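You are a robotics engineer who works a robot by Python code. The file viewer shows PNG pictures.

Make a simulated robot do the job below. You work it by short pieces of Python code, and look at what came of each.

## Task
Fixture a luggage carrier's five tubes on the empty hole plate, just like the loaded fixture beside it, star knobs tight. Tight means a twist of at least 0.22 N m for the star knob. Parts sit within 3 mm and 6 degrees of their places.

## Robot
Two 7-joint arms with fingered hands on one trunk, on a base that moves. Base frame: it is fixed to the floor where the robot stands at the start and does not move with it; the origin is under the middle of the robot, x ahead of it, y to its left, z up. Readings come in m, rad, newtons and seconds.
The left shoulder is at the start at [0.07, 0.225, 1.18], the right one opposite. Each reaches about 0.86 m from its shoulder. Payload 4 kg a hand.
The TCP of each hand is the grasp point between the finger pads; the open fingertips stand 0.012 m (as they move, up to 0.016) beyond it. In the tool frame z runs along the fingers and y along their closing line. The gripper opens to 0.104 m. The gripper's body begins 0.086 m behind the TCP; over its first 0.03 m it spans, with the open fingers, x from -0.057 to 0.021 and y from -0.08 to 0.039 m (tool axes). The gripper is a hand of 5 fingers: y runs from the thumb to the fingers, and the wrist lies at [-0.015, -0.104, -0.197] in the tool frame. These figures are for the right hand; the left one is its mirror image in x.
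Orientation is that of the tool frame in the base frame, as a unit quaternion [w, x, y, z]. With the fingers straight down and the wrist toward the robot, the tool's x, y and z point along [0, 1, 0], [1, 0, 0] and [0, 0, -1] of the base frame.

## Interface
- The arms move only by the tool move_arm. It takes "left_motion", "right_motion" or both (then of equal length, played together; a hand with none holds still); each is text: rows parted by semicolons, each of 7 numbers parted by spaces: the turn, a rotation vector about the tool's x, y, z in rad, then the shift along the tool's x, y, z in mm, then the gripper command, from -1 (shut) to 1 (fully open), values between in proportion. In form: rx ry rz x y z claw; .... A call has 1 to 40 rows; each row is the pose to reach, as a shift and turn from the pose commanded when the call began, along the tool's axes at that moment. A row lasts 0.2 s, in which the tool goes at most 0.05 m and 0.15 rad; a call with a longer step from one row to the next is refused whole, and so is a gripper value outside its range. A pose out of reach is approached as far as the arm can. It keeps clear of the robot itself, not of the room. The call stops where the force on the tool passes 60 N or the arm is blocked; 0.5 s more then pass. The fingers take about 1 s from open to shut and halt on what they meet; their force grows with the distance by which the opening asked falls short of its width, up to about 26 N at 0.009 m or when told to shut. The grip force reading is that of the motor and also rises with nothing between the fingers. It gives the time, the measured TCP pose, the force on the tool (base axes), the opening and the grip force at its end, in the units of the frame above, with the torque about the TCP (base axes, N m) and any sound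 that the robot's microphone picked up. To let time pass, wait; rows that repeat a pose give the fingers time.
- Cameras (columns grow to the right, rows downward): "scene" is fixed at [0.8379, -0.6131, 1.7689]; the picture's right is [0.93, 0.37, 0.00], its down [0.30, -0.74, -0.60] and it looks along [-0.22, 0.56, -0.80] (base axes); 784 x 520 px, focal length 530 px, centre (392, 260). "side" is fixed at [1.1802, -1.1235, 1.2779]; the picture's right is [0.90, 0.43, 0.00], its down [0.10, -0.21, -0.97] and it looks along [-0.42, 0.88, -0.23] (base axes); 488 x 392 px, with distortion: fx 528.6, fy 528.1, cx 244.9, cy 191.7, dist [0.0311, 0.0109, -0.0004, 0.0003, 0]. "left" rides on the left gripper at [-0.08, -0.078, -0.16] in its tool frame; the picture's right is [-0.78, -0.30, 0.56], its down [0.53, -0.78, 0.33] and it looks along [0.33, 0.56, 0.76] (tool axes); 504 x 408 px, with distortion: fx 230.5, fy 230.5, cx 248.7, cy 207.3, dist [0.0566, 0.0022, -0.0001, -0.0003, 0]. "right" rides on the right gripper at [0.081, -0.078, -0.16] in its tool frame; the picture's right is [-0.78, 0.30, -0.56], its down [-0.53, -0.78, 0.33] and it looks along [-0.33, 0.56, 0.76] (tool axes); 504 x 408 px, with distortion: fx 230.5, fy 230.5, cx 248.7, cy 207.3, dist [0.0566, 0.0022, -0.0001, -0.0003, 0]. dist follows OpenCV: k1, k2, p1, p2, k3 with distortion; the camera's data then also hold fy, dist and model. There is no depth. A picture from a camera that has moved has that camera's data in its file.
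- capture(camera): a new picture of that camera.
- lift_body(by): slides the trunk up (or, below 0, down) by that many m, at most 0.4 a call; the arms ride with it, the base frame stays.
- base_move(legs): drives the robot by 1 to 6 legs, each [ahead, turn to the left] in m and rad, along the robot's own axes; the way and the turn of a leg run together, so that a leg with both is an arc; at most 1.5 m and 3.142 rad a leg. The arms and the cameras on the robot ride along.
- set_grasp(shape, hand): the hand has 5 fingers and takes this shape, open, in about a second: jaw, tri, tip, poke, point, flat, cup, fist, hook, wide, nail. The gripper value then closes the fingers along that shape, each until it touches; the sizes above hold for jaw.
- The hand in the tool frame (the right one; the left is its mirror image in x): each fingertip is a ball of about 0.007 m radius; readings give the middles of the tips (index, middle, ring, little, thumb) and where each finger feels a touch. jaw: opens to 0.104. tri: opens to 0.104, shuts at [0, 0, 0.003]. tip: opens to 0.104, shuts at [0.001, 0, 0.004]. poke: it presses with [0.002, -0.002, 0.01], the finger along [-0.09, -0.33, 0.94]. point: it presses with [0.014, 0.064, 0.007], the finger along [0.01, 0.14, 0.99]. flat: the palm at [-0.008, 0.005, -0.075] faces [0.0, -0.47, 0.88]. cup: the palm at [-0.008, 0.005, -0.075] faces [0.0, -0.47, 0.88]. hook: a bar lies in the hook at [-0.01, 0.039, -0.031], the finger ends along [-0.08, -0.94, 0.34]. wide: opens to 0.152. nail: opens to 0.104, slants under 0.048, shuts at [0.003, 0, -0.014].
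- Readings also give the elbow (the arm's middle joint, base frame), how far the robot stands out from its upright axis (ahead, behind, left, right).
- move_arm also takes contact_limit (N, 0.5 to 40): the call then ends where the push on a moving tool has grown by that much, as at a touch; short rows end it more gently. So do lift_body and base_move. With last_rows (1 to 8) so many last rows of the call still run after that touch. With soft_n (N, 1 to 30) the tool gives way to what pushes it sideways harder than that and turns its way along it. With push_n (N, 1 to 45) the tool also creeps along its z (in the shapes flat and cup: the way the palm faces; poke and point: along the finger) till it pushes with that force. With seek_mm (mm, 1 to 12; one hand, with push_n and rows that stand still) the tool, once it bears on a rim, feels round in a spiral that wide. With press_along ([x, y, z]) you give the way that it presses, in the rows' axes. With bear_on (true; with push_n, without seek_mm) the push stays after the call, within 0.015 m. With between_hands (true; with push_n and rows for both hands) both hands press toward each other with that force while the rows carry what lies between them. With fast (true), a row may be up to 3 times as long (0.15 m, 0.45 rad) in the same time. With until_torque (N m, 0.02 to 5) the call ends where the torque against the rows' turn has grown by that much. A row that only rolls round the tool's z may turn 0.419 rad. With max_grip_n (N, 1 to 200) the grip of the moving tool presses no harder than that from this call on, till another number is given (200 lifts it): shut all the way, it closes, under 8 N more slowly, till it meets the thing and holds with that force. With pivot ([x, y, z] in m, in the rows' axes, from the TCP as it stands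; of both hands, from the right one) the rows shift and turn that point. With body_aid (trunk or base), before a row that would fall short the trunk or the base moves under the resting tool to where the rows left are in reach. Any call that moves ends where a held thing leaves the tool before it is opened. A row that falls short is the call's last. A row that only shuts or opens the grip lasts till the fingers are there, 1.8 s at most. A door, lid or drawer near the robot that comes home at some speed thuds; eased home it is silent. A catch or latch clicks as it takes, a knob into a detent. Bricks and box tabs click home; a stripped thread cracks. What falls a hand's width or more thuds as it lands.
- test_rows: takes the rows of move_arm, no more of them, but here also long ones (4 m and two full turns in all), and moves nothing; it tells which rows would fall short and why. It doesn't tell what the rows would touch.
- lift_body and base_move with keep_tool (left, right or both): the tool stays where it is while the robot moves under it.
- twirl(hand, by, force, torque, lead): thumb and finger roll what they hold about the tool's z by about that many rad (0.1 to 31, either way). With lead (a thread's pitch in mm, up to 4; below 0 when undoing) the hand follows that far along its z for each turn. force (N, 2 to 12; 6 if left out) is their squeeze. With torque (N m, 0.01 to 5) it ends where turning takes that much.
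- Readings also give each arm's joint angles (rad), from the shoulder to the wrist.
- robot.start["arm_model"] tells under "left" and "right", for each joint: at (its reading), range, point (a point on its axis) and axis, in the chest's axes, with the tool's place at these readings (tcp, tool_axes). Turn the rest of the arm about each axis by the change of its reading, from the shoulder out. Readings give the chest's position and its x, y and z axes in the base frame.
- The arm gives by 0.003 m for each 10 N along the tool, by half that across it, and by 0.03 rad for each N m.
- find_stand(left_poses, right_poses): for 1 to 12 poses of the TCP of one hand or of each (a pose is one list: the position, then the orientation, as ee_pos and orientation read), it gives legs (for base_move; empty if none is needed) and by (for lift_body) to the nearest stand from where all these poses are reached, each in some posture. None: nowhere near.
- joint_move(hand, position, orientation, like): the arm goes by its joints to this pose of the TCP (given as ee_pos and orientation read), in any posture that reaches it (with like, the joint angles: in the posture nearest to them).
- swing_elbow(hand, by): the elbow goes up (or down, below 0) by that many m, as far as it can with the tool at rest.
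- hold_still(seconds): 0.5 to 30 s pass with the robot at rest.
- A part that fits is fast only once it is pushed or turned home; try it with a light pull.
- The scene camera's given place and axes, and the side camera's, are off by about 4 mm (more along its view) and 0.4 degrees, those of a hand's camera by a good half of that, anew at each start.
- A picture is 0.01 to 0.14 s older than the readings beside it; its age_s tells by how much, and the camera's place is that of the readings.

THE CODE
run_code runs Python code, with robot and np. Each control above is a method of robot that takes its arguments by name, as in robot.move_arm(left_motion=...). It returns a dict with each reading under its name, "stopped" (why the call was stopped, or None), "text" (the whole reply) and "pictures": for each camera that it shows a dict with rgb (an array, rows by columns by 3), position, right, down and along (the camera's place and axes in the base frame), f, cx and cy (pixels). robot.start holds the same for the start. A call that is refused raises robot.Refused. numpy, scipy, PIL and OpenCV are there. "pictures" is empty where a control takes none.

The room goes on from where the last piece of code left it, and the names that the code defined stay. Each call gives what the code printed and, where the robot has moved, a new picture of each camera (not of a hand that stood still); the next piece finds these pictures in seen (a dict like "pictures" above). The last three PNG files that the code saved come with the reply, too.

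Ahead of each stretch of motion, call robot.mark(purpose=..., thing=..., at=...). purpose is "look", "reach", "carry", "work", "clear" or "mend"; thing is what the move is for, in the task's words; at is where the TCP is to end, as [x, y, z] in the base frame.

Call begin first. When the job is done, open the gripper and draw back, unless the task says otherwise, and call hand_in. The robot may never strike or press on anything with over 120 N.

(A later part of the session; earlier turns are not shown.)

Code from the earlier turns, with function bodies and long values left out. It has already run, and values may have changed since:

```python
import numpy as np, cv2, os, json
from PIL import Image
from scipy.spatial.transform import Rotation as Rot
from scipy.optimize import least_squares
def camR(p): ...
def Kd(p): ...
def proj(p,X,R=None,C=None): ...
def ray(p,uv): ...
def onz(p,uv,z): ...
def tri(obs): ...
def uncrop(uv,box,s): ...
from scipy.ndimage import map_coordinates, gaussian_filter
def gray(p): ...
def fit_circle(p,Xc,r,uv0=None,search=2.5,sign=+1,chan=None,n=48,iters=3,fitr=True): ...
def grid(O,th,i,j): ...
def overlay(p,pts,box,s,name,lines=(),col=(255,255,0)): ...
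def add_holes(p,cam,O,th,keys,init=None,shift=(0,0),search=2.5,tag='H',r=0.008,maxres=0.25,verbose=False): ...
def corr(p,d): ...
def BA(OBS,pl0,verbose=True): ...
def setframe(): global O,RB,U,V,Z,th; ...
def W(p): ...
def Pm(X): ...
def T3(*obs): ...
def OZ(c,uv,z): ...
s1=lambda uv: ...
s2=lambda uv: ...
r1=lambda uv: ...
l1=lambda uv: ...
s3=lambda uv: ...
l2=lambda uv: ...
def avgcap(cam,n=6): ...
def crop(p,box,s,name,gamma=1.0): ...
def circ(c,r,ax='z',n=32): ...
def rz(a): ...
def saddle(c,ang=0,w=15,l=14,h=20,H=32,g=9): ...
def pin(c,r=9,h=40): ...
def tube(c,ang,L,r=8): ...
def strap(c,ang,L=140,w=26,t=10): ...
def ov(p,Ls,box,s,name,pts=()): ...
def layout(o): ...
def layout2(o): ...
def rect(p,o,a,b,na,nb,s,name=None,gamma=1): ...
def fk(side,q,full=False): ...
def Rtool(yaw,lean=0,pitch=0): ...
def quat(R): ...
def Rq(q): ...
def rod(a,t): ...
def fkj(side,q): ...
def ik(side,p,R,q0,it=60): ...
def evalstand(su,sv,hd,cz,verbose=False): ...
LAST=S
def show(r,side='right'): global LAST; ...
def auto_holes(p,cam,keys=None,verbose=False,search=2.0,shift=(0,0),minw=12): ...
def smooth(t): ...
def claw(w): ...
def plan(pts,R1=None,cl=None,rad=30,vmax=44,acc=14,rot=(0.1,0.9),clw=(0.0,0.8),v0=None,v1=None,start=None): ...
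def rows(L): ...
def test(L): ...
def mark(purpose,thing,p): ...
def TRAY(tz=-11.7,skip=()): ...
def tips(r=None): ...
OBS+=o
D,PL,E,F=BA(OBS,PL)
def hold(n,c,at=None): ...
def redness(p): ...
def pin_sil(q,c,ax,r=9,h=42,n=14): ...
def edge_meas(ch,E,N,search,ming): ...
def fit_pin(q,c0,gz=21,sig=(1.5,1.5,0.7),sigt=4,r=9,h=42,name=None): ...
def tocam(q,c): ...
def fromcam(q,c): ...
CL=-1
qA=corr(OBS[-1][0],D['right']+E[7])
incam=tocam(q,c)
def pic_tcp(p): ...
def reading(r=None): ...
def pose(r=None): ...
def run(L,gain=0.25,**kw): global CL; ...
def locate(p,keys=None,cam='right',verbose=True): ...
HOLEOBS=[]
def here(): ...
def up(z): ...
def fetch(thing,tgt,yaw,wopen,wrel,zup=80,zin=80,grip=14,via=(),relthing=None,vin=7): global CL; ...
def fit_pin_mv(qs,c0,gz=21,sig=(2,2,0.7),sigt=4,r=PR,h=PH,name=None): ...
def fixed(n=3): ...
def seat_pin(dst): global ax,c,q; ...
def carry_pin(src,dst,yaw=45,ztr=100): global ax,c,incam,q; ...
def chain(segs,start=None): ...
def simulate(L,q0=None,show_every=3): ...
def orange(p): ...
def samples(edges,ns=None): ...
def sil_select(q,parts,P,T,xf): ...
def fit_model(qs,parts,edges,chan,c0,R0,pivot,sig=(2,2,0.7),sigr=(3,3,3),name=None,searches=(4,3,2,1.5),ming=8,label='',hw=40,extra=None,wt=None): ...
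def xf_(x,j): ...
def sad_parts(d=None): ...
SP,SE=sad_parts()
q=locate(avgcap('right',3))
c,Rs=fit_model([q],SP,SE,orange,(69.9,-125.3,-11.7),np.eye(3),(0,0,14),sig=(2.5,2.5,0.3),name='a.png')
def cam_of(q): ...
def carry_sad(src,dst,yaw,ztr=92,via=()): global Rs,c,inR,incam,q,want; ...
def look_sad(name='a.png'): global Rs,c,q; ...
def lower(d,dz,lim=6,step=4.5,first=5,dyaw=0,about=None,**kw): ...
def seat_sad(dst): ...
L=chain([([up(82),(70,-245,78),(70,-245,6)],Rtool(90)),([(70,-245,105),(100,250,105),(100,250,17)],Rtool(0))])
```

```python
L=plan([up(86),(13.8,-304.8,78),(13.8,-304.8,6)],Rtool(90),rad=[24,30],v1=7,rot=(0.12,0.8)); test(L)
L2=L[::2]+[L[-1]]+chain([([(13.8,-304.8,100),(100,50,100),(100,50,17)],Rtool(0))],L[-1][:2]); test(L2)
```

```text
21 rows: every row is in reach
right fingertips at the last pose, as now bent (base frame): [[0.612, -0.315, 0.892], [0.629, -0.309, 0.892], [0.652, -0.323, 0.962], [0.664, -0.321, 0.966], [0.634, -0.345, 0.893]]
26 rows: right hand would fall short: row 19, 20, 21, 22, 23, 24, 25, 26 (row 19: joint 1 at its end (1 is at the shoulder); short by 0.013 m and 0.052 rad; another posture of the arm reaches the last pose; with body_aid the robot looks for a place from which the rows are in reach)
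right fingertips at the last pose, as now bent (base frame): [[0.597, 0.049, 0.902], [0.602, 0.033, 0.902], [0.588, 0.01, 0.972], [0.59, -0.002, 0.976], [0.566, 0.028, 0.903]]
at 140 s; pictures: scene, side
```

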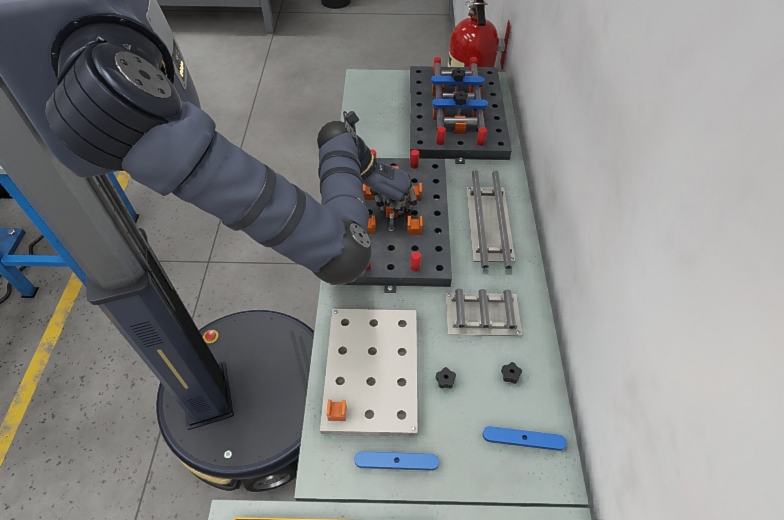

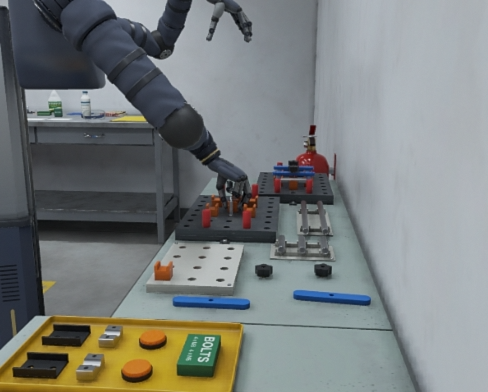

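```python
def tt(L): 
    t=robot.test_rows(right_motion=rows(L))['text'].split('\n')[0]; return t[:230]
for zin,rot_in in[(78,(0.12,0.8)),(110,(0.05,0.6)),(130,(0.05,0.55)),(78,(0.5,0.9))]:
    L=plan([up(max(86,zin)),(13.8,-304.8,zin),(13.8,-304.8,6)],Rtool(90),rad=[24,30],rot=rot_in,vmax=70,acc=100)
    for z,rot in[(100,(0.15,0.8)),(100,(0.45,0.88)),(130,(0.35,0.85))]:
        L2=plan([(13.8,-304.8,z),(100,50,z),(100,50,42)],Rtool(0),rad=[45,20],rot=rot,vmax=70,acc=100,start=L[-1][:2])
        print(zin,rot_in,z,rot,len(L+L2),tt(L+L2))
```

```text
78 (0.12, 0.8) 100 (0.15, 0.8) 30 right hand would fall short: row 23, 24, 25, 26, 27, 28, 29, 30 (row 23: joint 1 at its end (1 is at the shoulder); short by 0.014 m and 0.087 rad; another posture of the arm reaches the last pose; with body_aid the robot looks fo
78 (0.12, 0.8) 100 (0.45, 0.88) 32 every row is in reach
78 (0.12, 0.8) 130 (0.35, 0.85) 32 every row is in reach
110 (0.05, 0.6) 100 (0.15, 0.8) 32 right hand would fall short: row 25, 26, 27, 28, 29, 30, 31, 32 (row 25: joint 1 at its end (1 is at the shoulder); short by 0.014 m and 0.087 rad; another posture of the arm reaches the last pose; with body_aid the robot looks fo
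110 (0.05, 0.6) 100 (0.45, 0.88) 34 every row is in reach
110 (0.05, 0.6) 130 (0.35, 0.85) 34 every row is in reach
130 (0.05, 0.55) 100 (0.15, 0.8) 33 right hand would fall short: row 26, 27, 28, 29, 30, 31, 32, 33 (row 26: joint 1 at its end (1 is at the shoulder); short by 0.014 m and 0.087 rad; another posture of the arm reaches the last pose; with body_aid the robot looks fo
130 (0.05, 0.55) 100 (0.45, 0.88) 35 every row is in reach
130 (0.05, 0.55) 130 (0.35, 0.85) 35 every row is in reach
78 (0.5, 0.9) 100 (0.15, 0.8) 33 every row is in reach
78 (0.5, 0.9) 100 (0.45, 0.88) 35 right hand would fall short: row 29, 30, 31, 32, 33, 34, 35 (row 29: joint 5, 7 at its end (1 is at the shoulder); short by 0.004 m and 0.035 rad; another posture of the arm reaches the last pose; with body_aid the robot looks for
78 (0.5, 0.9) 130 (0.35, 0.85) 35 every row is in reach
at 140 s; pictures: scene, side
```

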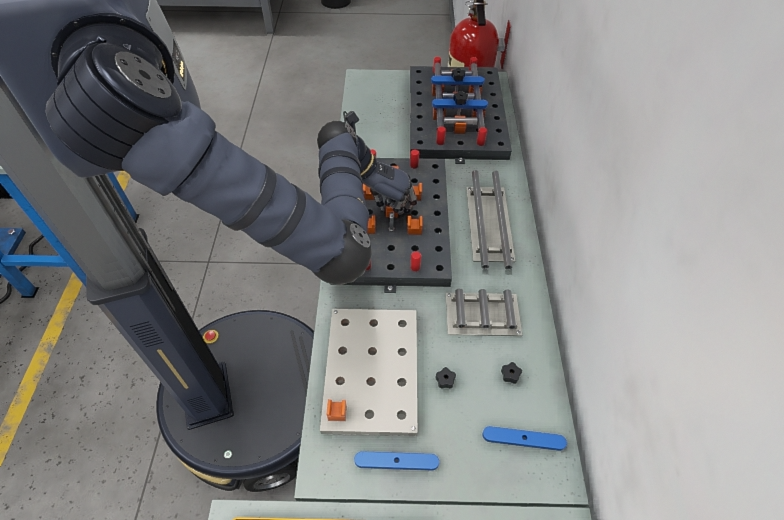

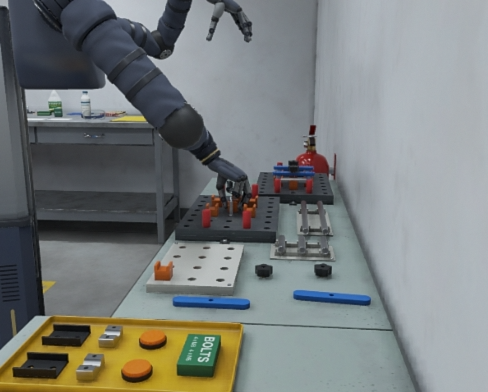

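```python
def carry_sad(src,dst,yaw,ztr=92,rots=((0.15,0.8),)):
    global incam,inR,c,Rs,q,want
    q=locate(avgcap('right',3)); c,Rs=fit_model([q],SP,SE,orange,(src[0],src[1],-11.7),np.eye(3),(0,0,14),sig=(2.5,2.5,0.3),sigr=(1,1,3))
    incam=tocam(q,c); inR=cam_of(q)@Rs; off=here()-[src[0],src[1],-11.7]; print('   off',off)
    assert abs(off[0])<4 and abs(off[1])<4 and 0.018<LAST['right_opening']<0.03
    want=yaw-90; d=np.array([dst[0],dst[1],0])+rz(want)@[off[0],off[1],0]
    for rot in rots:
        L=plan([up(ztr),d+[0,0,ztr],d+[0,0,off[2]+25]],Rtool(yaw),rad=[ztr-55,20],v0=5,v1=8,rot=rot); t=tt(L); print(rot,t)
        if t.startswith('every'): break
    else: raise RuntimeError('no way')
    mark('carry','orange saddle to its hole',(dst[0],dst[1],17))
    run(L); look_sad()
fetch('orange saddle in the tray',(13.8,-304.8,6),90,37,36,relthing='orange saddle',zup=86,zin=78,grip=16)
carry_sad((14.7,-305.3),(100,50),0,ztr=102,rots=[(0.45,0.88),(0.35,0.85),(0.15,0.8)])
```

```text
t 141.4 stop: None | P [ 97.4 149.7  16.7] yaw -0.0 z-axis [0.  0.2] | F [-0.3  0.2  0.5] M [-0.02  0.03  0.03] | open 0.0357 grip 0.0 | q [0.696, 0.281, -1.503, 1.628, 0.082, -1.559, 1.766]
   read-cmd [-0.9  0.5 -0.3] [-0.02  0.09  0.03]
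t 148.0 stop: None | P [  13.9 -304.6    5.3] yaw 89.9 z-axis [-0.  -0.2] | F [-0.8  0.9  0.8] M [-0.    0.02 -0.02] | open 0.0208 grip 15.4 | q [1.096, 1.55, -2.276, 1.724, 2.882, -0.449, -2.393]
   read-cmd [ 0.1  0.2 -0.7] [0.23 0.04 0.06]
   touch [[0.008, 0.0128, 0.0037], [-0.0083, 0.0122, 0.0038], None, None, [-0.0001, -0.0131, 0.0031]]
   holes 16 rms 0.14 pic tcp [  17.3 -305.3    6.9] -> [  17.5 -306.7    6.6]
   fit  [  16.1 -304.9  -11.7] tilt [-1.4 -0.6] yaw -1.2 n [53] bias [-0.13]
   off [-0.8847  0.524  17.5903]
(0.45, 0.88) every row is in reach
t 153.4 stop: None | P [100.1  51.2  41.4] yaw -0.0 z-axis [-0.3 -0. ] | F [ 0.7 -0.2 -1.7] M [0.01 0.01 0.  ] | open 0.0203 grip 16.0 | q [0.4, 0.525, -1.166, 1.955, -0.072, -1.583, 1.508]
   read-cmd [-0.4  0.3 -1.2] [ 0.25 -0.04  0.04]
   holes 8 rms 0.05 pic tcp [97.8 48.9 43.8] -> [98.9 50.3 42.8]
   predicted [100.7  51.6  24.5]
   fit  [99.8 52.1 24.5] tilt [-0.1  1. ] yaw -91.0 n [49] bias [0.02]
   peg [99.8 52.  14.5]
at 153 s; pictures: scene, right, side, a.png
```

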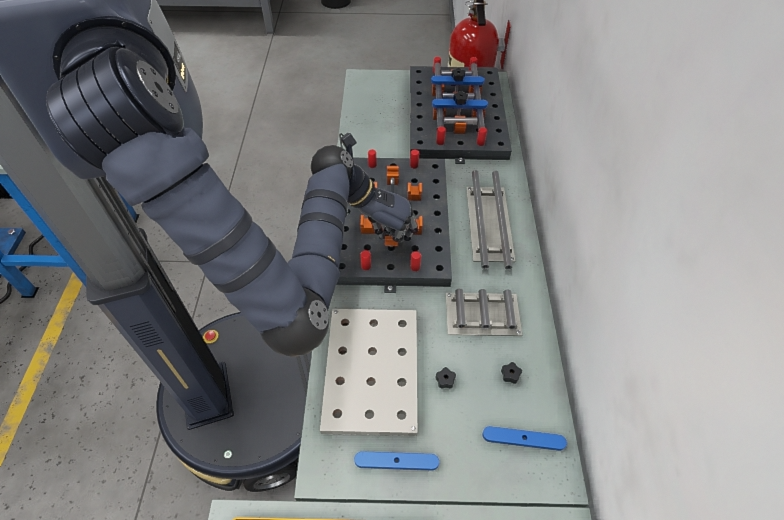

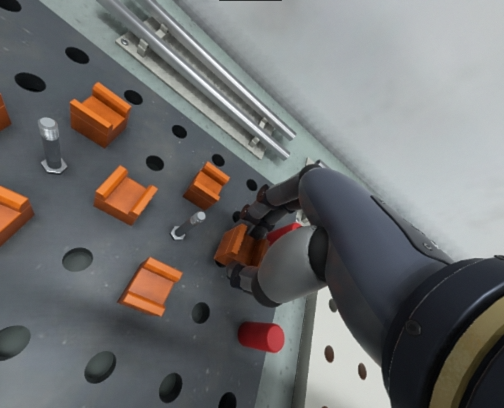

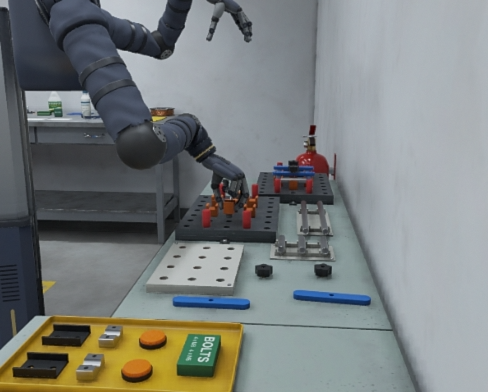

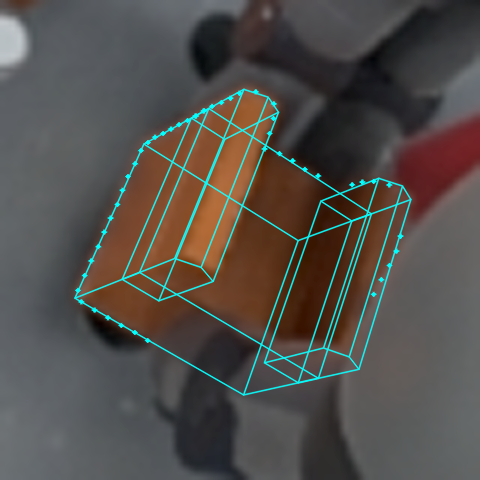

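```python
qh=q
seat_sad((100,50))
for pv,a in[((50,100),0),((150,100),0),((150,200),0),((100,150),-90)]: fit_model([qh],SP,SE,orange,pv+(0.3,),rz(a),(0,0,14),sig=(1,1,1),sigr=(.5,.5,4))
PICS=[]
for o in HOLEOBS:
    if not any(o[0] is x for x in PICS): PICS.append(o[0])
n0=len(HOLEOBS)
import io,contextlib
with contextlib.redirect_stdout(io.StringIO()): LP=[locate(p_) for p_ in PICS]
del HOLEOBS[n0:]
for i,x in enumerate(LP): print(i,pic_tcp(x).round(),end='; ')
TL=tube((295,148.8,-7),0,276)+tube((343.3,148.8,-7),0,276)
ov(qh,TL,(90,0,310,170),5,'a.png'); ov(LP[-3],TL,(170,10,360,190),6,'c.png')
```

```text
t 155.0 stop: None | P [100.7  49.2  18. ] yaw 1.0 z-axis [ 0.1 -0.1] | F [-1.8 -0.4  1.9] M [-0.02 -0.02 -0.03] | open 0.0203 grip 15.8 | q [0.387, 0.531, -1.192, 1.888, -0.093, -1.499, 1.527]
   read-cmd [0.1 0.3 1. ] [-0.13 -0.09 -0.02]
   holes 9 rms 0.06 pic tcp [98.8 47.1 19. ] -> [99.4 48.1 18.8]
   predicted [101.2  49.5   0.5]
   fit  [100.7  49.4   0.5] tilt [-1.4  1.4] yaw -89.1 n [52] bias [-0.05]
   peg [100.9  49.2  -9.5]
   fit  [50.8 98.6  0.1] tilt [-2.2  3.2] yaw -0.7 n [76] bias [-0.07]
   fit  [149.7  99.5   0.8] tilt [-0.   1.5] yaw -1.9 n [81] bias [-0.04]
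   fit  [150.  199.8   0.2] tilt [ 0.2 -0.1] yaw 0.2 n [77] bias [0.03]
   fit  [100.1 149.8   0. ] tilt [0. 0.] yaw -90.6 n [87] bias [0.03]
0 [ 124. -189.   13.]; 1 [ 48. 299.  49.]; 2 [ 51. 295.  26.]; 3 [153.  -0.  49.]; 4 [151.  -1.  25.]; 5 [50. -2. 50.]; 6 [50. -1. 25.]; 7 [  72. -127.    5.]; 8 [  72. -127.    5.]; 9 [153. 199.  41.]; 10 [151. 198.  18.]; 11 [  71. -187.    7.]; 12 [152.  98.  42.]; 13 [151.  99.  18.]; 14 [  16. -126.    6.]; 15 [ 51. 199.  42.]; 16 [ 51. 199.  18.]; 17 [  15. -186.    7.]; 18 [52. 98. 44.]; 19 [ 49. 100.  18.]; 20 [  71. -247.    6.]; 21 [100. 250.  42.]; 22 [ 99. 249.  19.]; 23 [  17. -247.    6.]; 24 [100. 150.  43.]; 25 [ 98. 148.  18.]; 26 [  18. -307.    7.]; 27 [99. 50. 43.]; 28 [99. 48. 19.];
at 155 s; pictures: scene, right, side, b.png, a.png, c.png
```

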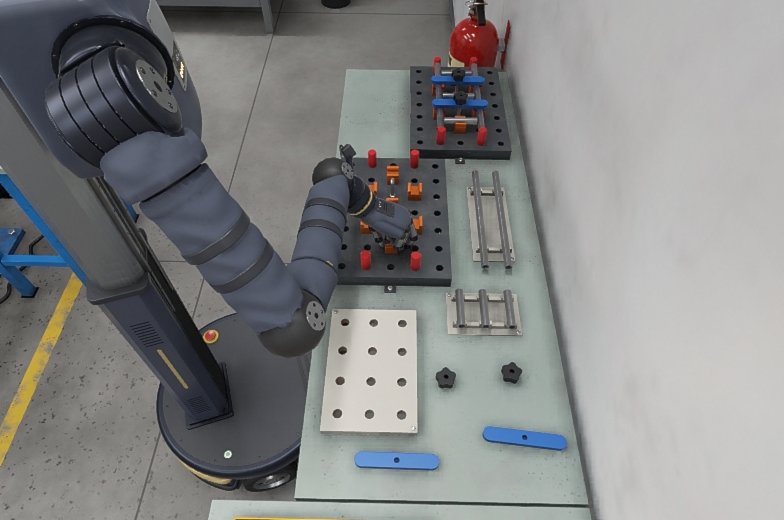

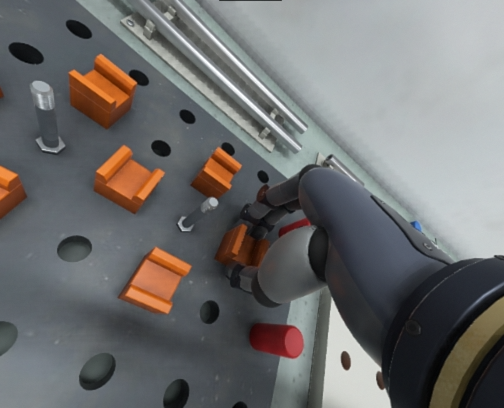

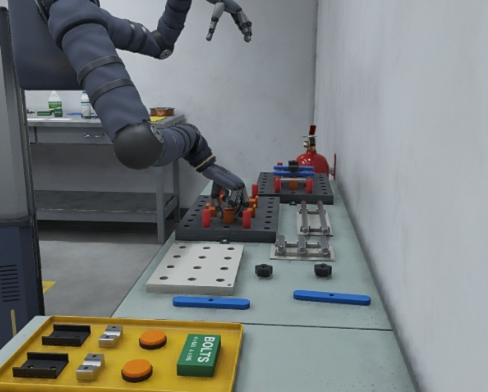

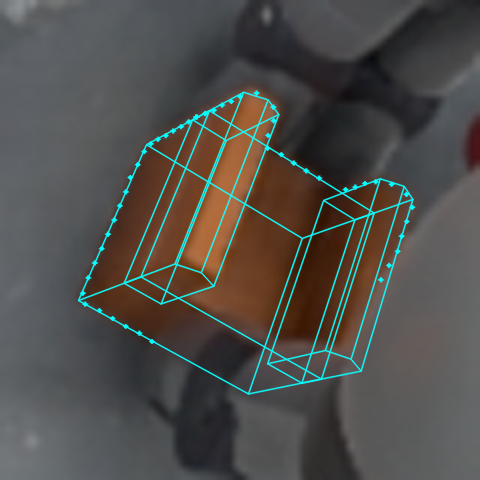

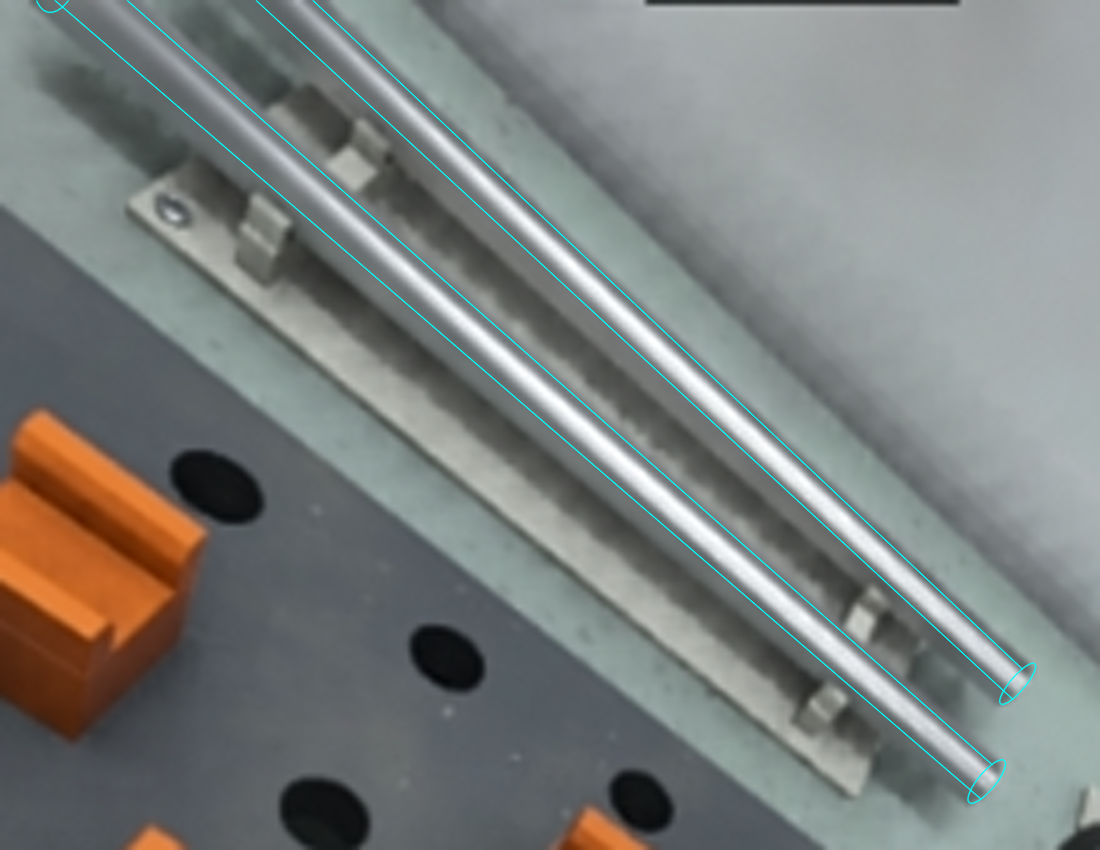

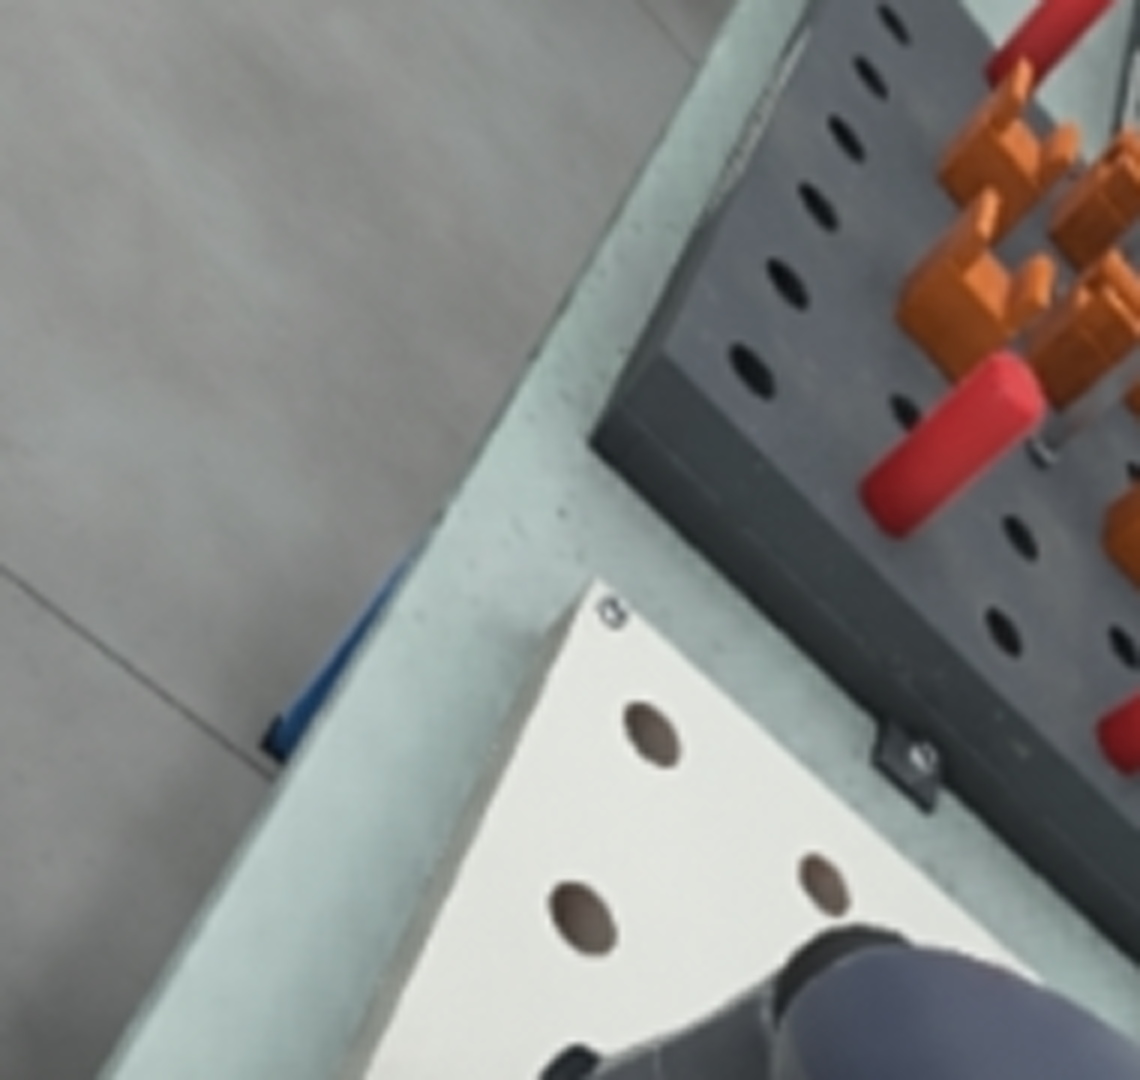

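```python
def patch(q,c,Ls=(),hw=20,size=400,gamma=0.8,pts=()):
    m=proj(q,W(c))[0].round().astype(int); H_,W_=q['rgb'].shape[:2]; m=np.clip(m,hw,[W_-hw,H_-hw]); s=size//(2*hw)
    overlay(q,[proj(q,W(x))[0] for x in pts],(m[0]-hw,m[1]-hw,m[0]+hw,m[1]+hw),s,'t.tmp.png',[proj(q,W(l)) for l in Ls],col=(0,255,255))
    im=cv2.resize(np.array(Image.open('t.tmp.png')),(size,size)); os.remove('t.tmp.png'); return (255*(im/255.)**gamma).astype(np.uint8)
def sheet(ims,name,n=3):
    while len(ims)%n: ims.append(np.zeros_like(ims[0]))
    Image.fromarray(np.vstack([np.hstack(ims[i:i+n]) for i in range(0,len(ims),n)])).save(name)
qd=locate(OBS[-20][0],verbose=False) if False else corr([o[0] for o in OBS if o[1]=='right'][12],D['right']+E[5])
TL=tube((295,148.8,-7),0,276)+tube((343.3,148.8,-7),0,276)
sheet([patch(x,(319,287,-7),TL,25) for x in(LP[22],LP[24],qd)]+[patch(x,(319,11,-7),TL,25) for x in(LP[3],qA,qd)],'a.png')
fit_model([q],SP,SE,orange,(50,100,0.3),rz(0),(0,0,14),sig=(1,1,1),sigr=(.3,.3,4),name='b.png')
ims=[rect(x,(-25,260,5),(0,-1,0),(0,0,-1),220,40,5) for x in(LP[5],LP[6],LP[23],LP[26])]; Image.fromarray(np.vstack(ims)).save('c.png')
```

```text
fit  [49.6 99.   0.3] tilt [0.8 2.7] yaw -0.4 n [76] bias [-0.22]
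at 155 s; pictures: a.png, b.png, c.png
```

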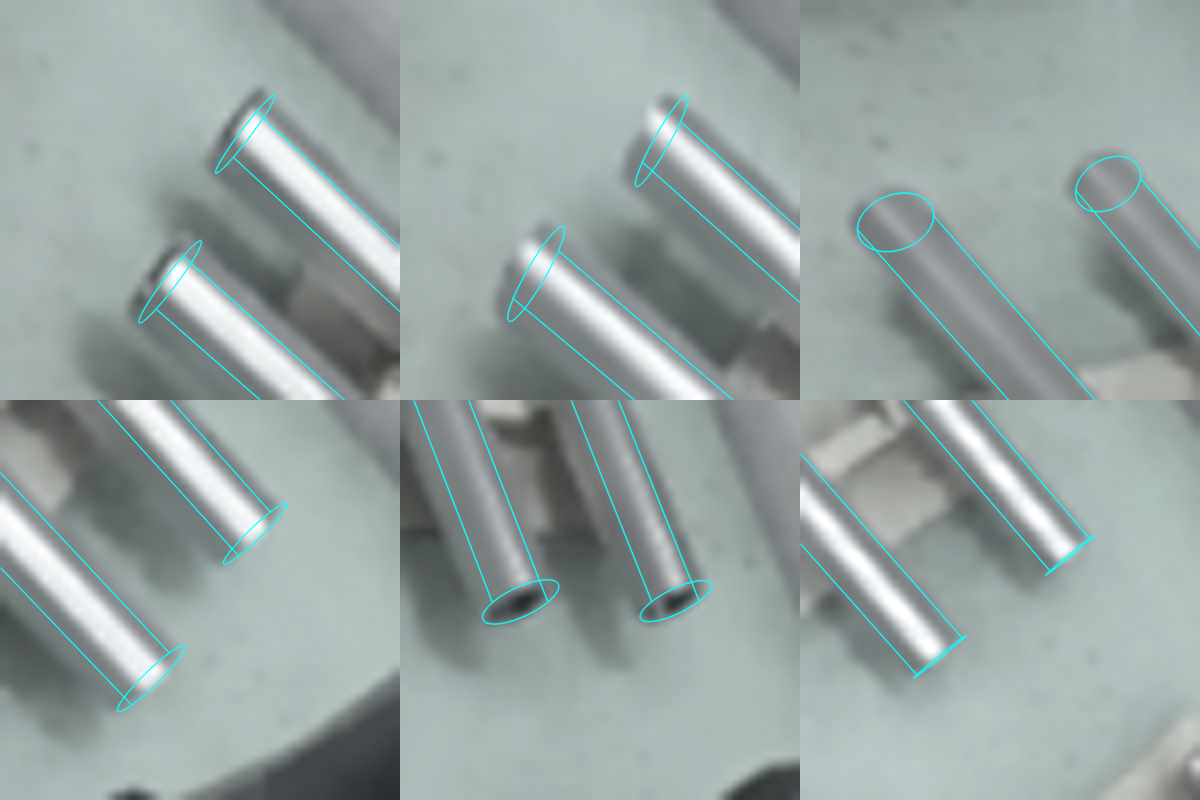

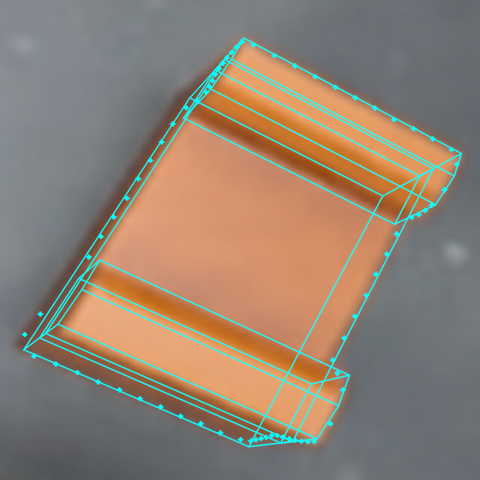

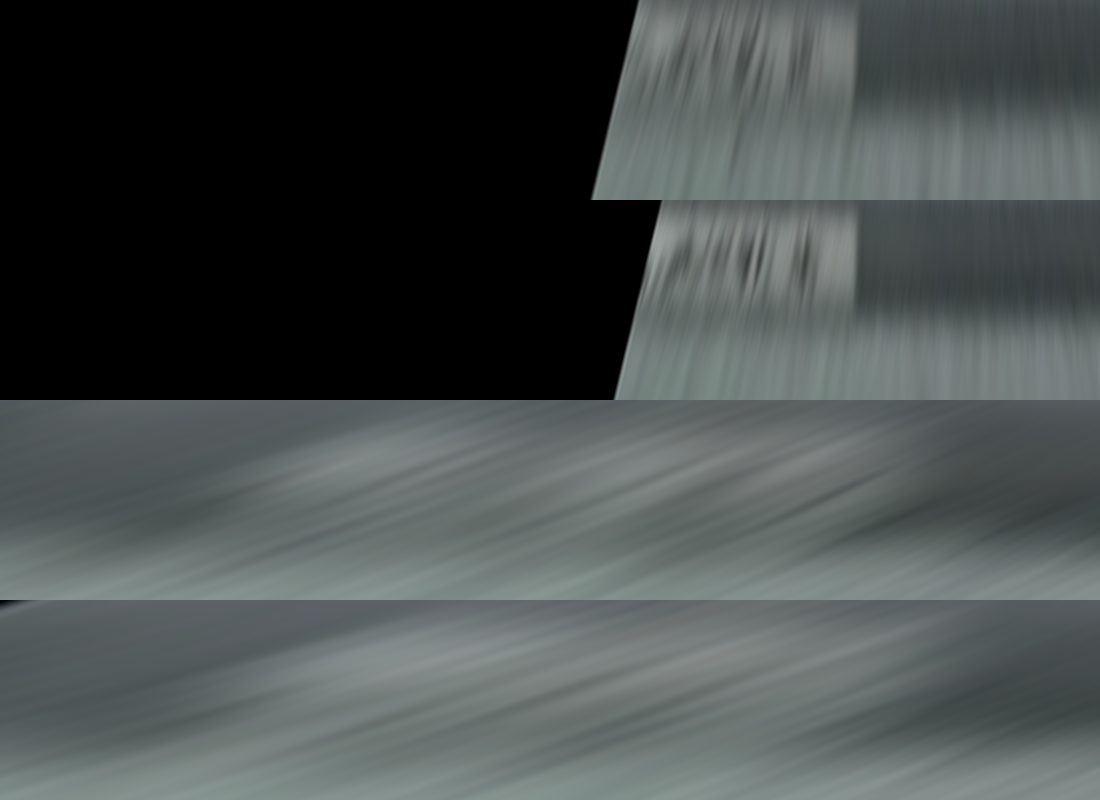

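```python
def fetch(thing,tgt,R,wopen,wrel,zup=80,zin=80,grip=14,via=(),relthing=None,vin=7,shut=True,rot=(0.12,0.8),rin=None,clw=(0.15,0.7)):
    R=Rtool(R) if np.ndim(R)==0 else R
    mk=lambda:plan([up(zup)]+list(via)+[(tgt[0],tgt[1],zin),tgt],R,claw(wopen),rad=[max(10,zup-62)]+[60]*len(via)+[rin or max(15,zin-48)],v1=vin,clw=clw,rot=rot)
    t=tt(mk()); assert t.startswith('every'),t
    mark('clear',relthing or 'placed part',up(zup))
    run(hold(1,claw(wrel)),gain=0)
    mark('reach',thing,tgt)
    L=mk()
    if shut: L+=hold(1,L[-1][2],L[-1])+hold(3,-1,L[-1])
    r=run(L,max_grip_n=grip,gain=0.15); print('   touch',r.get('right_touch'),r['right_fingertips'])
    return r
def tcp_for(c,R,inhand=(0,-0.7,3.4)): return np.array(c,float)-(RB.T@R)@np.array(inhand)
Rg=Rtool(0,0,-6); tg=tcp_for((343.3,150,-7.3),Rg); print(tg)
fetch('long tube in the rack',tg,Rg,28,36,relthing='orange saddle',zup=84,zin=70,grip=20,rin=45)
q=locate(avgcap('right',3)); fx=fixed()
TL=tube((343.3,150,-7.3),0,277.5)
sheet([patch(q,(343,270,-7),TL,50),patch(q,(343,170,-7),TL,50),patch(fx[0],(343,20,-7),TL,20),patch(fx[0],(343,280,-7),TL,20),patch(fx[1],(343,11,-7),TL,20),patch(fx[1],(343,150,-7),TL,25)],'a.png')
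```

```text
[343.6408 150.      -3.8455]
t 156.5 stop: None | P [100.7  50.1  18.4] yaw 1.0 z-axis [-0.1 -0.1] | F [ 0.4  0.2 -0.3] M [-0.04 -0.02 -0.01] | open 0.0363 grip 0.1 | q [0.387, 0.531, -1.194, 1.885, -0.093, -1.497, 1.529]
   read-cmd [0.  1.1 1.2] [ 0.06 -0.03 -0.02]
t 161.4 stop: None | P [343.3 149.1  -5.1] yaw -0.0 z-axis [ 5.8 -0.2] | F [ 1.2 -0.2  0.1] M [ 0.02  0.   -0.01] | open 0.0116 grip 19.8 | q [0.815, 0.063, -1.087, 0.728, 0.005, -0.925, 1.325]
   read-cmd [-0.4 -0.9 -1.3] [ 0.18 -0.15  0.01]
   touch [[0.01, 0.0064, 0.003], [-0.0091, 0.0073, 0.0017], None, None, [0.0005, -0.0092, 0.0016]] [[0.0103, 0.0111, 0.0034], [-0.0099, 0.0112, 0.0031], [-0.0245, -0.0068, -0.0609], [-0.0365, -0.0079, -0.0671], [-0.0003, -0.0136, 0.0018]]
few holes 0
at 161 s; pictures: scene, right, side, a.png
```

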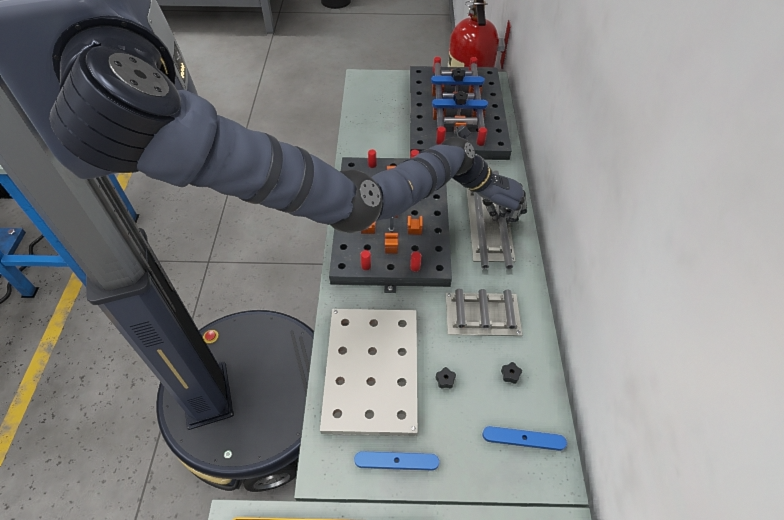

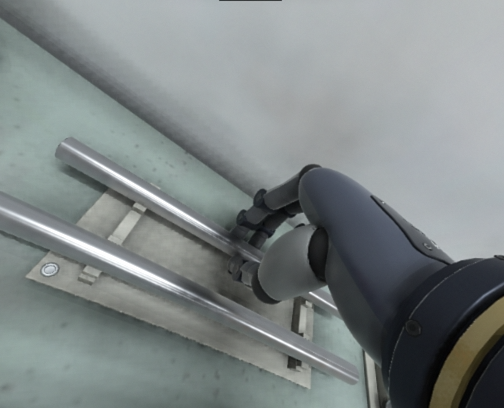

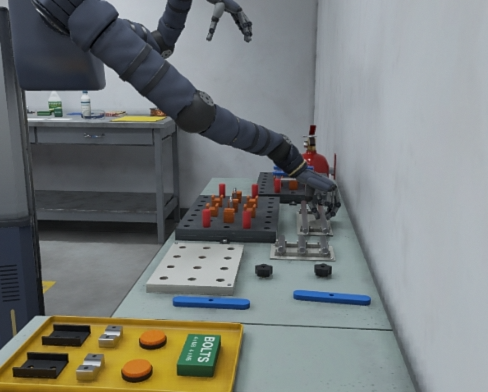

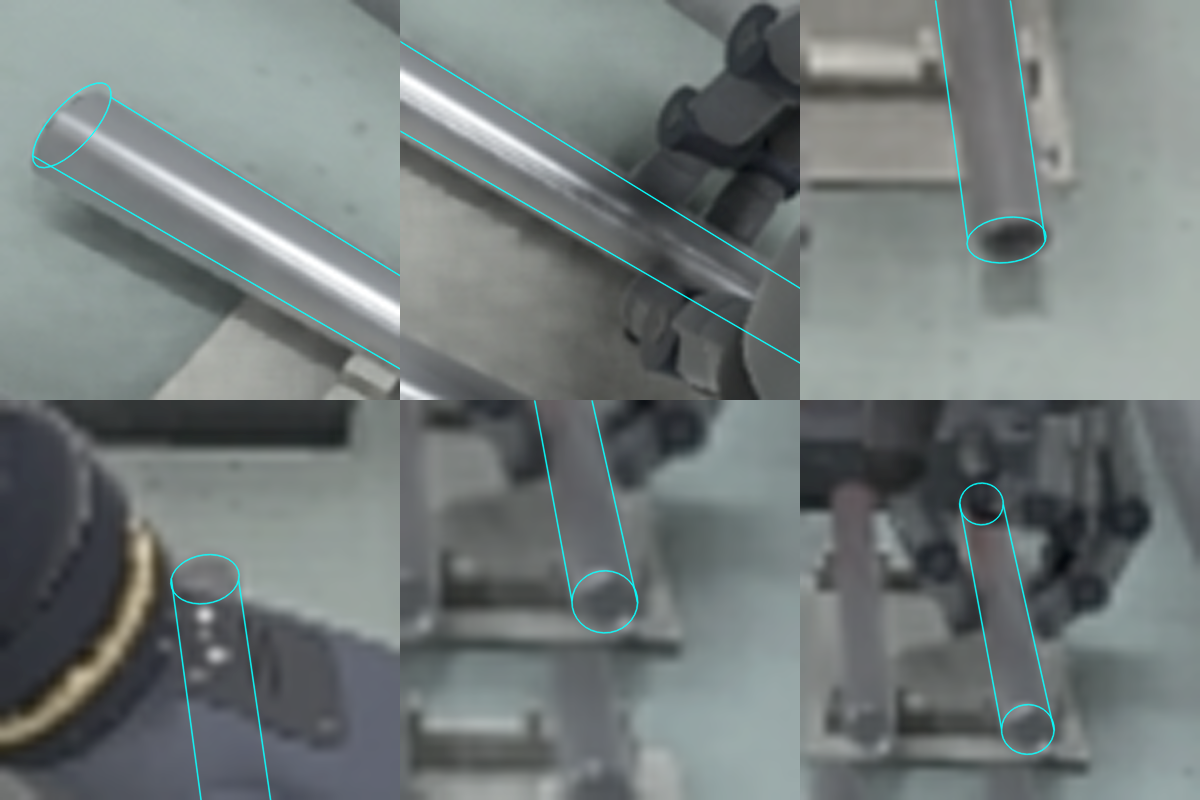

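```python
def tube_sil(q,c,ax,L,r=8,step=4):
    """silhouette points and outward 3D offsets"""
    C=Pm(q['position']); d=C-c; t=d@ax; d=d-ax*t; dn=np.linalg.norm(d); d/=dn; e=np.cross(ax,d); b=np.arccos(min(1,r/dn))
    P=[];Tn=[];S_=[]
    for s in(1,-1):
        for x in np.arange(-L/2+2,L/2-1,step): P.append(c+ax*x+r*(np.cos(b)*d+s*np.sin(b)*e)); Tn.append(ax); S_.append(x)
    for s in(1,-1):
        vis=s*t>L/2; A=np.linspace(b,2*np.pi-b,12)[1:-1] if vis else np.linspace(-b,b,12)[1:-1]
        for a in A: P.append(c+s*ax*L/2+r*(np.cos(a)*d+np.sin(a)*e)); Tn.append(-np.sin(a)*d+np.cos(a)*e); S_.append(s*L/2)
    return np.array(P),np.array(Tn),np.array(S_)
def fit_tube(qs,c0,ax0,L,masks=None,sig=(1.5,1.5,1),siga=1.5,name=None,searches=(3,2,1.2),r=8,ming=5):
    c0=np.array(c0,float); ax0=np.array(ax0,float); ax0/=np.linalg.norm(ax0); e1=np.cross([0,0,1.],ax0); e1/=np.linalg.norm(e1); e2=np.cross(ax0,e1)
    def model(x): a=ax0+np.radians(x[3])*e1+np.radians(x[4])*e2; return c0+x[:3],a/np.linalg.norm(a)
    x=np.zeros(5); ims=[[gaussian_filter(q['rgb'][...,k].astype(float),0.5) for k in range(3)] for q in qs]
    for search in searches:
        ms=[]
        for i,q in enumerate(qs):
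            c,a=model(x); P,Tn,S_=tube_sil(q,c,a,L,r); E_=proj(q,W(P)); t=proj(q,W(P+.1*Tn))-E_; N=np.c_[t[:,1],-t[:,0]]; N/=np.linalg.norm(N,axis=1)[:,None]
            sr=search if q['f']<300 else min(search,1.0); s=np.arange(-sr,sr+.01,.1); Q=E_[:,None]+s[None,:,None]*N[:,None]
            G=np.sqrt(sum((np.gradient(map_coordinates(ch,[Q[...,1],Q[...,0]],order=3,mode='nearest'),axis=1)*10)**2 for ch in ims[i])/3)
            k=G.argmax(1); H_,W_=q['rgb'].shape[:2]; w=(G.max(1)>ming)&(k>0)&(k<len(s)-1)&(E_[:,0]>3)&(E_[:,0]<W_-3)&(E_[:,1]>3)&(E_[:,1]<H_-3)
            if masks and masks[i] is not None: w&=masks[i](S_)
            ms.append((w,N,E_+s[k][:,None]*N,np.where(np.abs(S_)==L/2,0.3,0.5)))
        f=lambda x:np.concatenate([(((proj(q,W(tube_sil(q,*model(x),L,r)[0]))-M_)*N).sum(1)/sg)[w] for q,(w,N,M_,sg) in zip(qs,ms)]+[x[:3]/np.array(sig),x[3:]/siga])
        x=least_squares(f,x,loss='cauchy').x
    c,a=model(x)
    if name:
        out=[]
        for i,q in enumerate(qs):
            P=tube_sil(q,c,a,L,r)[0]
            for s in((0.42,0.12) if q['f']<300 else(-0.42,0.42)):
                hw=(45 if L>100 else 28) if q['f']<300 else 18; m=proj(q,W(c+a*L*s))[0].round().astype(int); H_,W_=q['rgb'].shape[:2]; m=np.clip(m,hw,[W_-hw,H_-hw])
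                overlay(q,ms[i][2][ms[i][0]],(m[0]-hw,m[1]-hw,m[0]+hw,m[1]+hw),200//hw,'t.tmp.png',[proj(q,W(P[j:j+10])) for j in(len(P)-20,len(P)-10)]+[proj(q,W(P[j*(len(P)-20)//2:(j+1)*(len(P)-20)//2])) for j in(0,1)],col=(0,255,255))
                out.append((255*(cv2.resize(np.array(Image.open('t.tmp.png')),(400,400))/255.)**0.75).astype(np.uint8)); os.remove('t.tmp.png')
        sheet(out,name)
    print('   tube centre',c.round(1),'ends',(c-a*L/2).round(1),(c+a*L/2).round(1),'n',[int(m[0].sum()) for m in ms])
    return c,a
LT=277.5
tc,ta=fit_tube([q],(343.3,150,-7.3),(0,1,0),LT,[lambda s:s>15],sig=(3,3,0.1),siga=0.1)
incam=tocam(q,tc); inA=cam_of(q)@ta; off=here()-[343.3,150,-7.3]; print(off)
mark('carry','long tube into its saddles',np.array([150,150,28])+off)
run(plan([up(85),np.array([150,150,0])+off*[1,1,0]+[0,0,85],np.array([150,150,56])+off],rad=[45,25],v0=6,v1=8))
q=locate(avgcap('right',3)); fx=fixed(); c0=fromcam(q,incam); a0=cam_of(q).T@inA; print('predicted',c0,a0)
tc,ta=fit_tube([q]+fx,c0,a0,LT,[lambda s:s>15,lambda s:s<-50,lambda s:s<-20],name='a.png')
```

```text
tube centre [342.6 149.9  -7.3] ends [342.6  11.2  -5.9] [342.5 288.7  -8.7] n [67]
[ 0.2877 -0.1405  3.2617]
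t 164.5 stop: None | P [149.8 149.6  59.2] yaw -0.1 z-axis [ 5.9 -0.1] | F [ 0.4  0.4 -2.4] M [ 0.01 -0.03  0.01] | open 0.0109 grip 20.0 | q [0.569, 0.257, -1.206, 1.651, -0.131, -1.581, 1.492]
   read-cmd [-0.5 -0.3 -0.1] [ 0.05 -0.07  0.08]
   holes 6 rms 0.05 pic tcp [148.2 147.8  60.6] -> [149.6 148.8  59.5]
predicted [150.2609 151.3083  56.8093] [-0.0021  1.     -0.0069]
   tube centre [150.6 150.1  56.7] ends [148.7  11.6  63.5] [152.6 288.7  49.8] n [68, 46, 64]
at 164 s; pictures: scene, right, side, a.png
```

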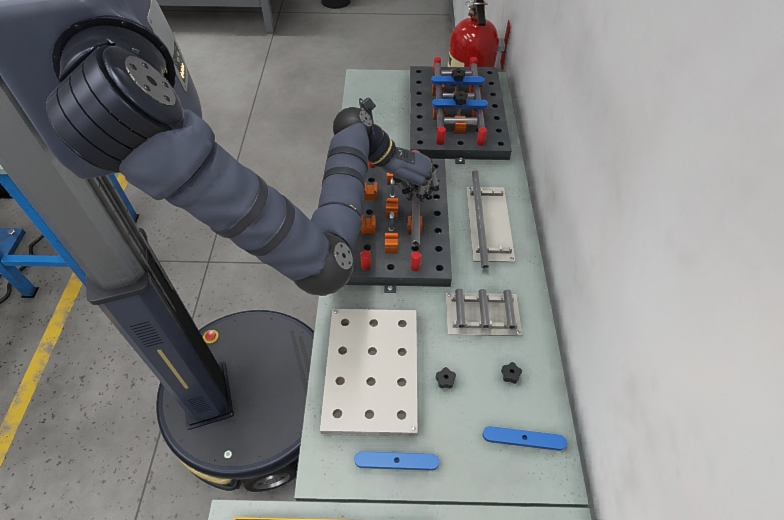

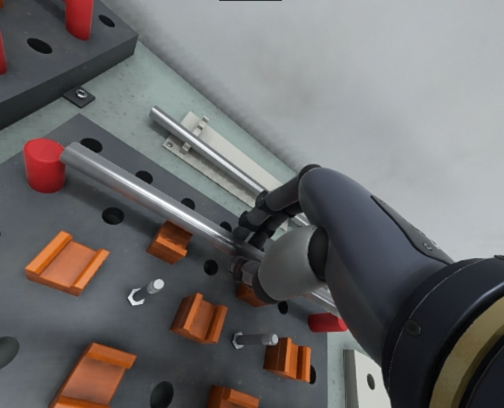

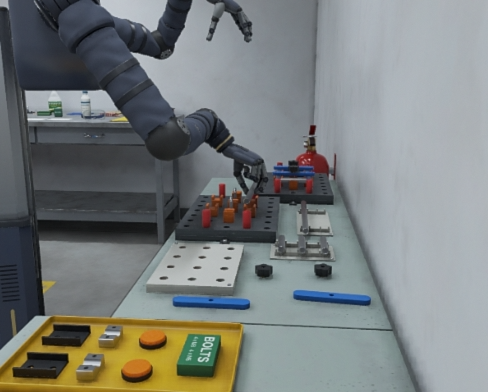

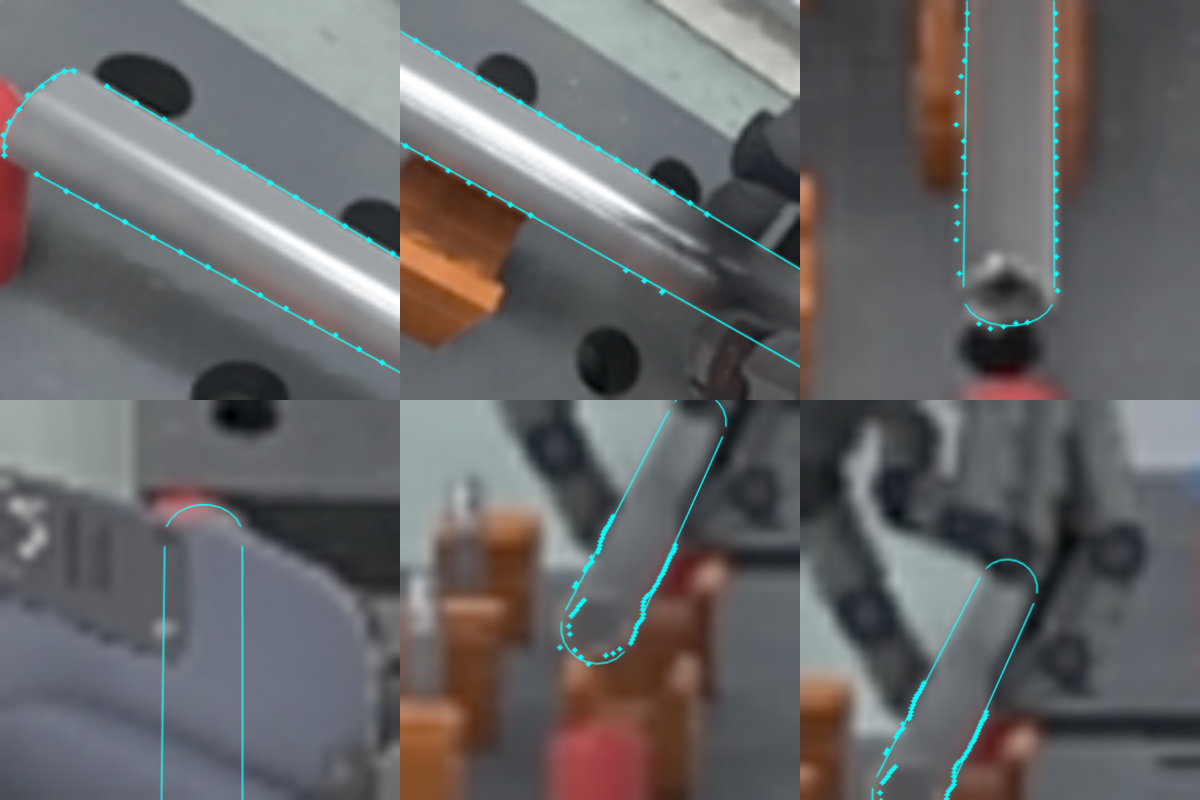

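```python
def rot_between(a,b):
    v=np.cross(a,b); s=np.linalg.norm(v); return np.zeros(3) if s<1e-9 else v/s*np.arctan2(s,a@b)
def place(c,rv,cdst,zmid,lim=6,step=4.5,nrot=3,**kw):
    """turn the held thing (centre c) by rv about its centre while it goes to (cdst xy, zmid), then straight down to cdst"""
    p0,R0=pose(); P0_=Pm(p0); c=np.array(c,float); cdst=np.array(cdst,float); mid=np.array([cdst[0],cdst[1],zmid]); L=[]
    def at(cc,f):
        R=Rot.from_rotvec(rv*f).as_matrix(); return (W(cc+R@(P0_-c)),RB@R@RB.T@R0,CL)
    for k in range(1,nrot+1): L.append(at(c+(mid-c)*[k/nrot,k/nrot,(k/nrot)**2],k/nrot))
    n=max(1,int(np.ceil((zmid-cdst[2])/step)))
    for k in range(1,n+1): L.append(at(mid+(cdst-mid)*k/n,1))
    return run(L,contact_limit=lim,**kw)
rv=rot_between(ta,np.array([0,1.,0]))
r=place(tc,rv,(150,150,27.0),52)
q=locate(avgcap('right',3)); fx=fixed()
tc,ta=fit_tube([q]+fx,(150,150,28.3),(0,1,0),LT,[lambda s:s>15,lambda s:s<-50,lambda s:s<-20],name='a.png',siga=1)
```

```text
t 166.6 stop: None | P [149.5 148.9  30. ] yaw 0.5 z-axis [5.9 2.5] | F [-0.2 -0.2  0.9] M [-0.    0.02 -0.04] | open 0.0109 grip 20.2 | q [0.525, 0.271, -1.208, 1.602, -0.162, -1.464, 1.538]
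   read-cmd [-0.  -0.6  0.4] [-0.   -0.36 -0.05]
   holes 3 rms 0.02 pic tcp [147.9 148.   31.4] -> [149.  148.3  31.1]
   tube centre [149.6 148.4  28.5] ends [151.2   9.7  24.9] [147.9 287.1  32. ] n [71, 50, 45]
at 167 s; pictures: scene, right, side, a.png
```

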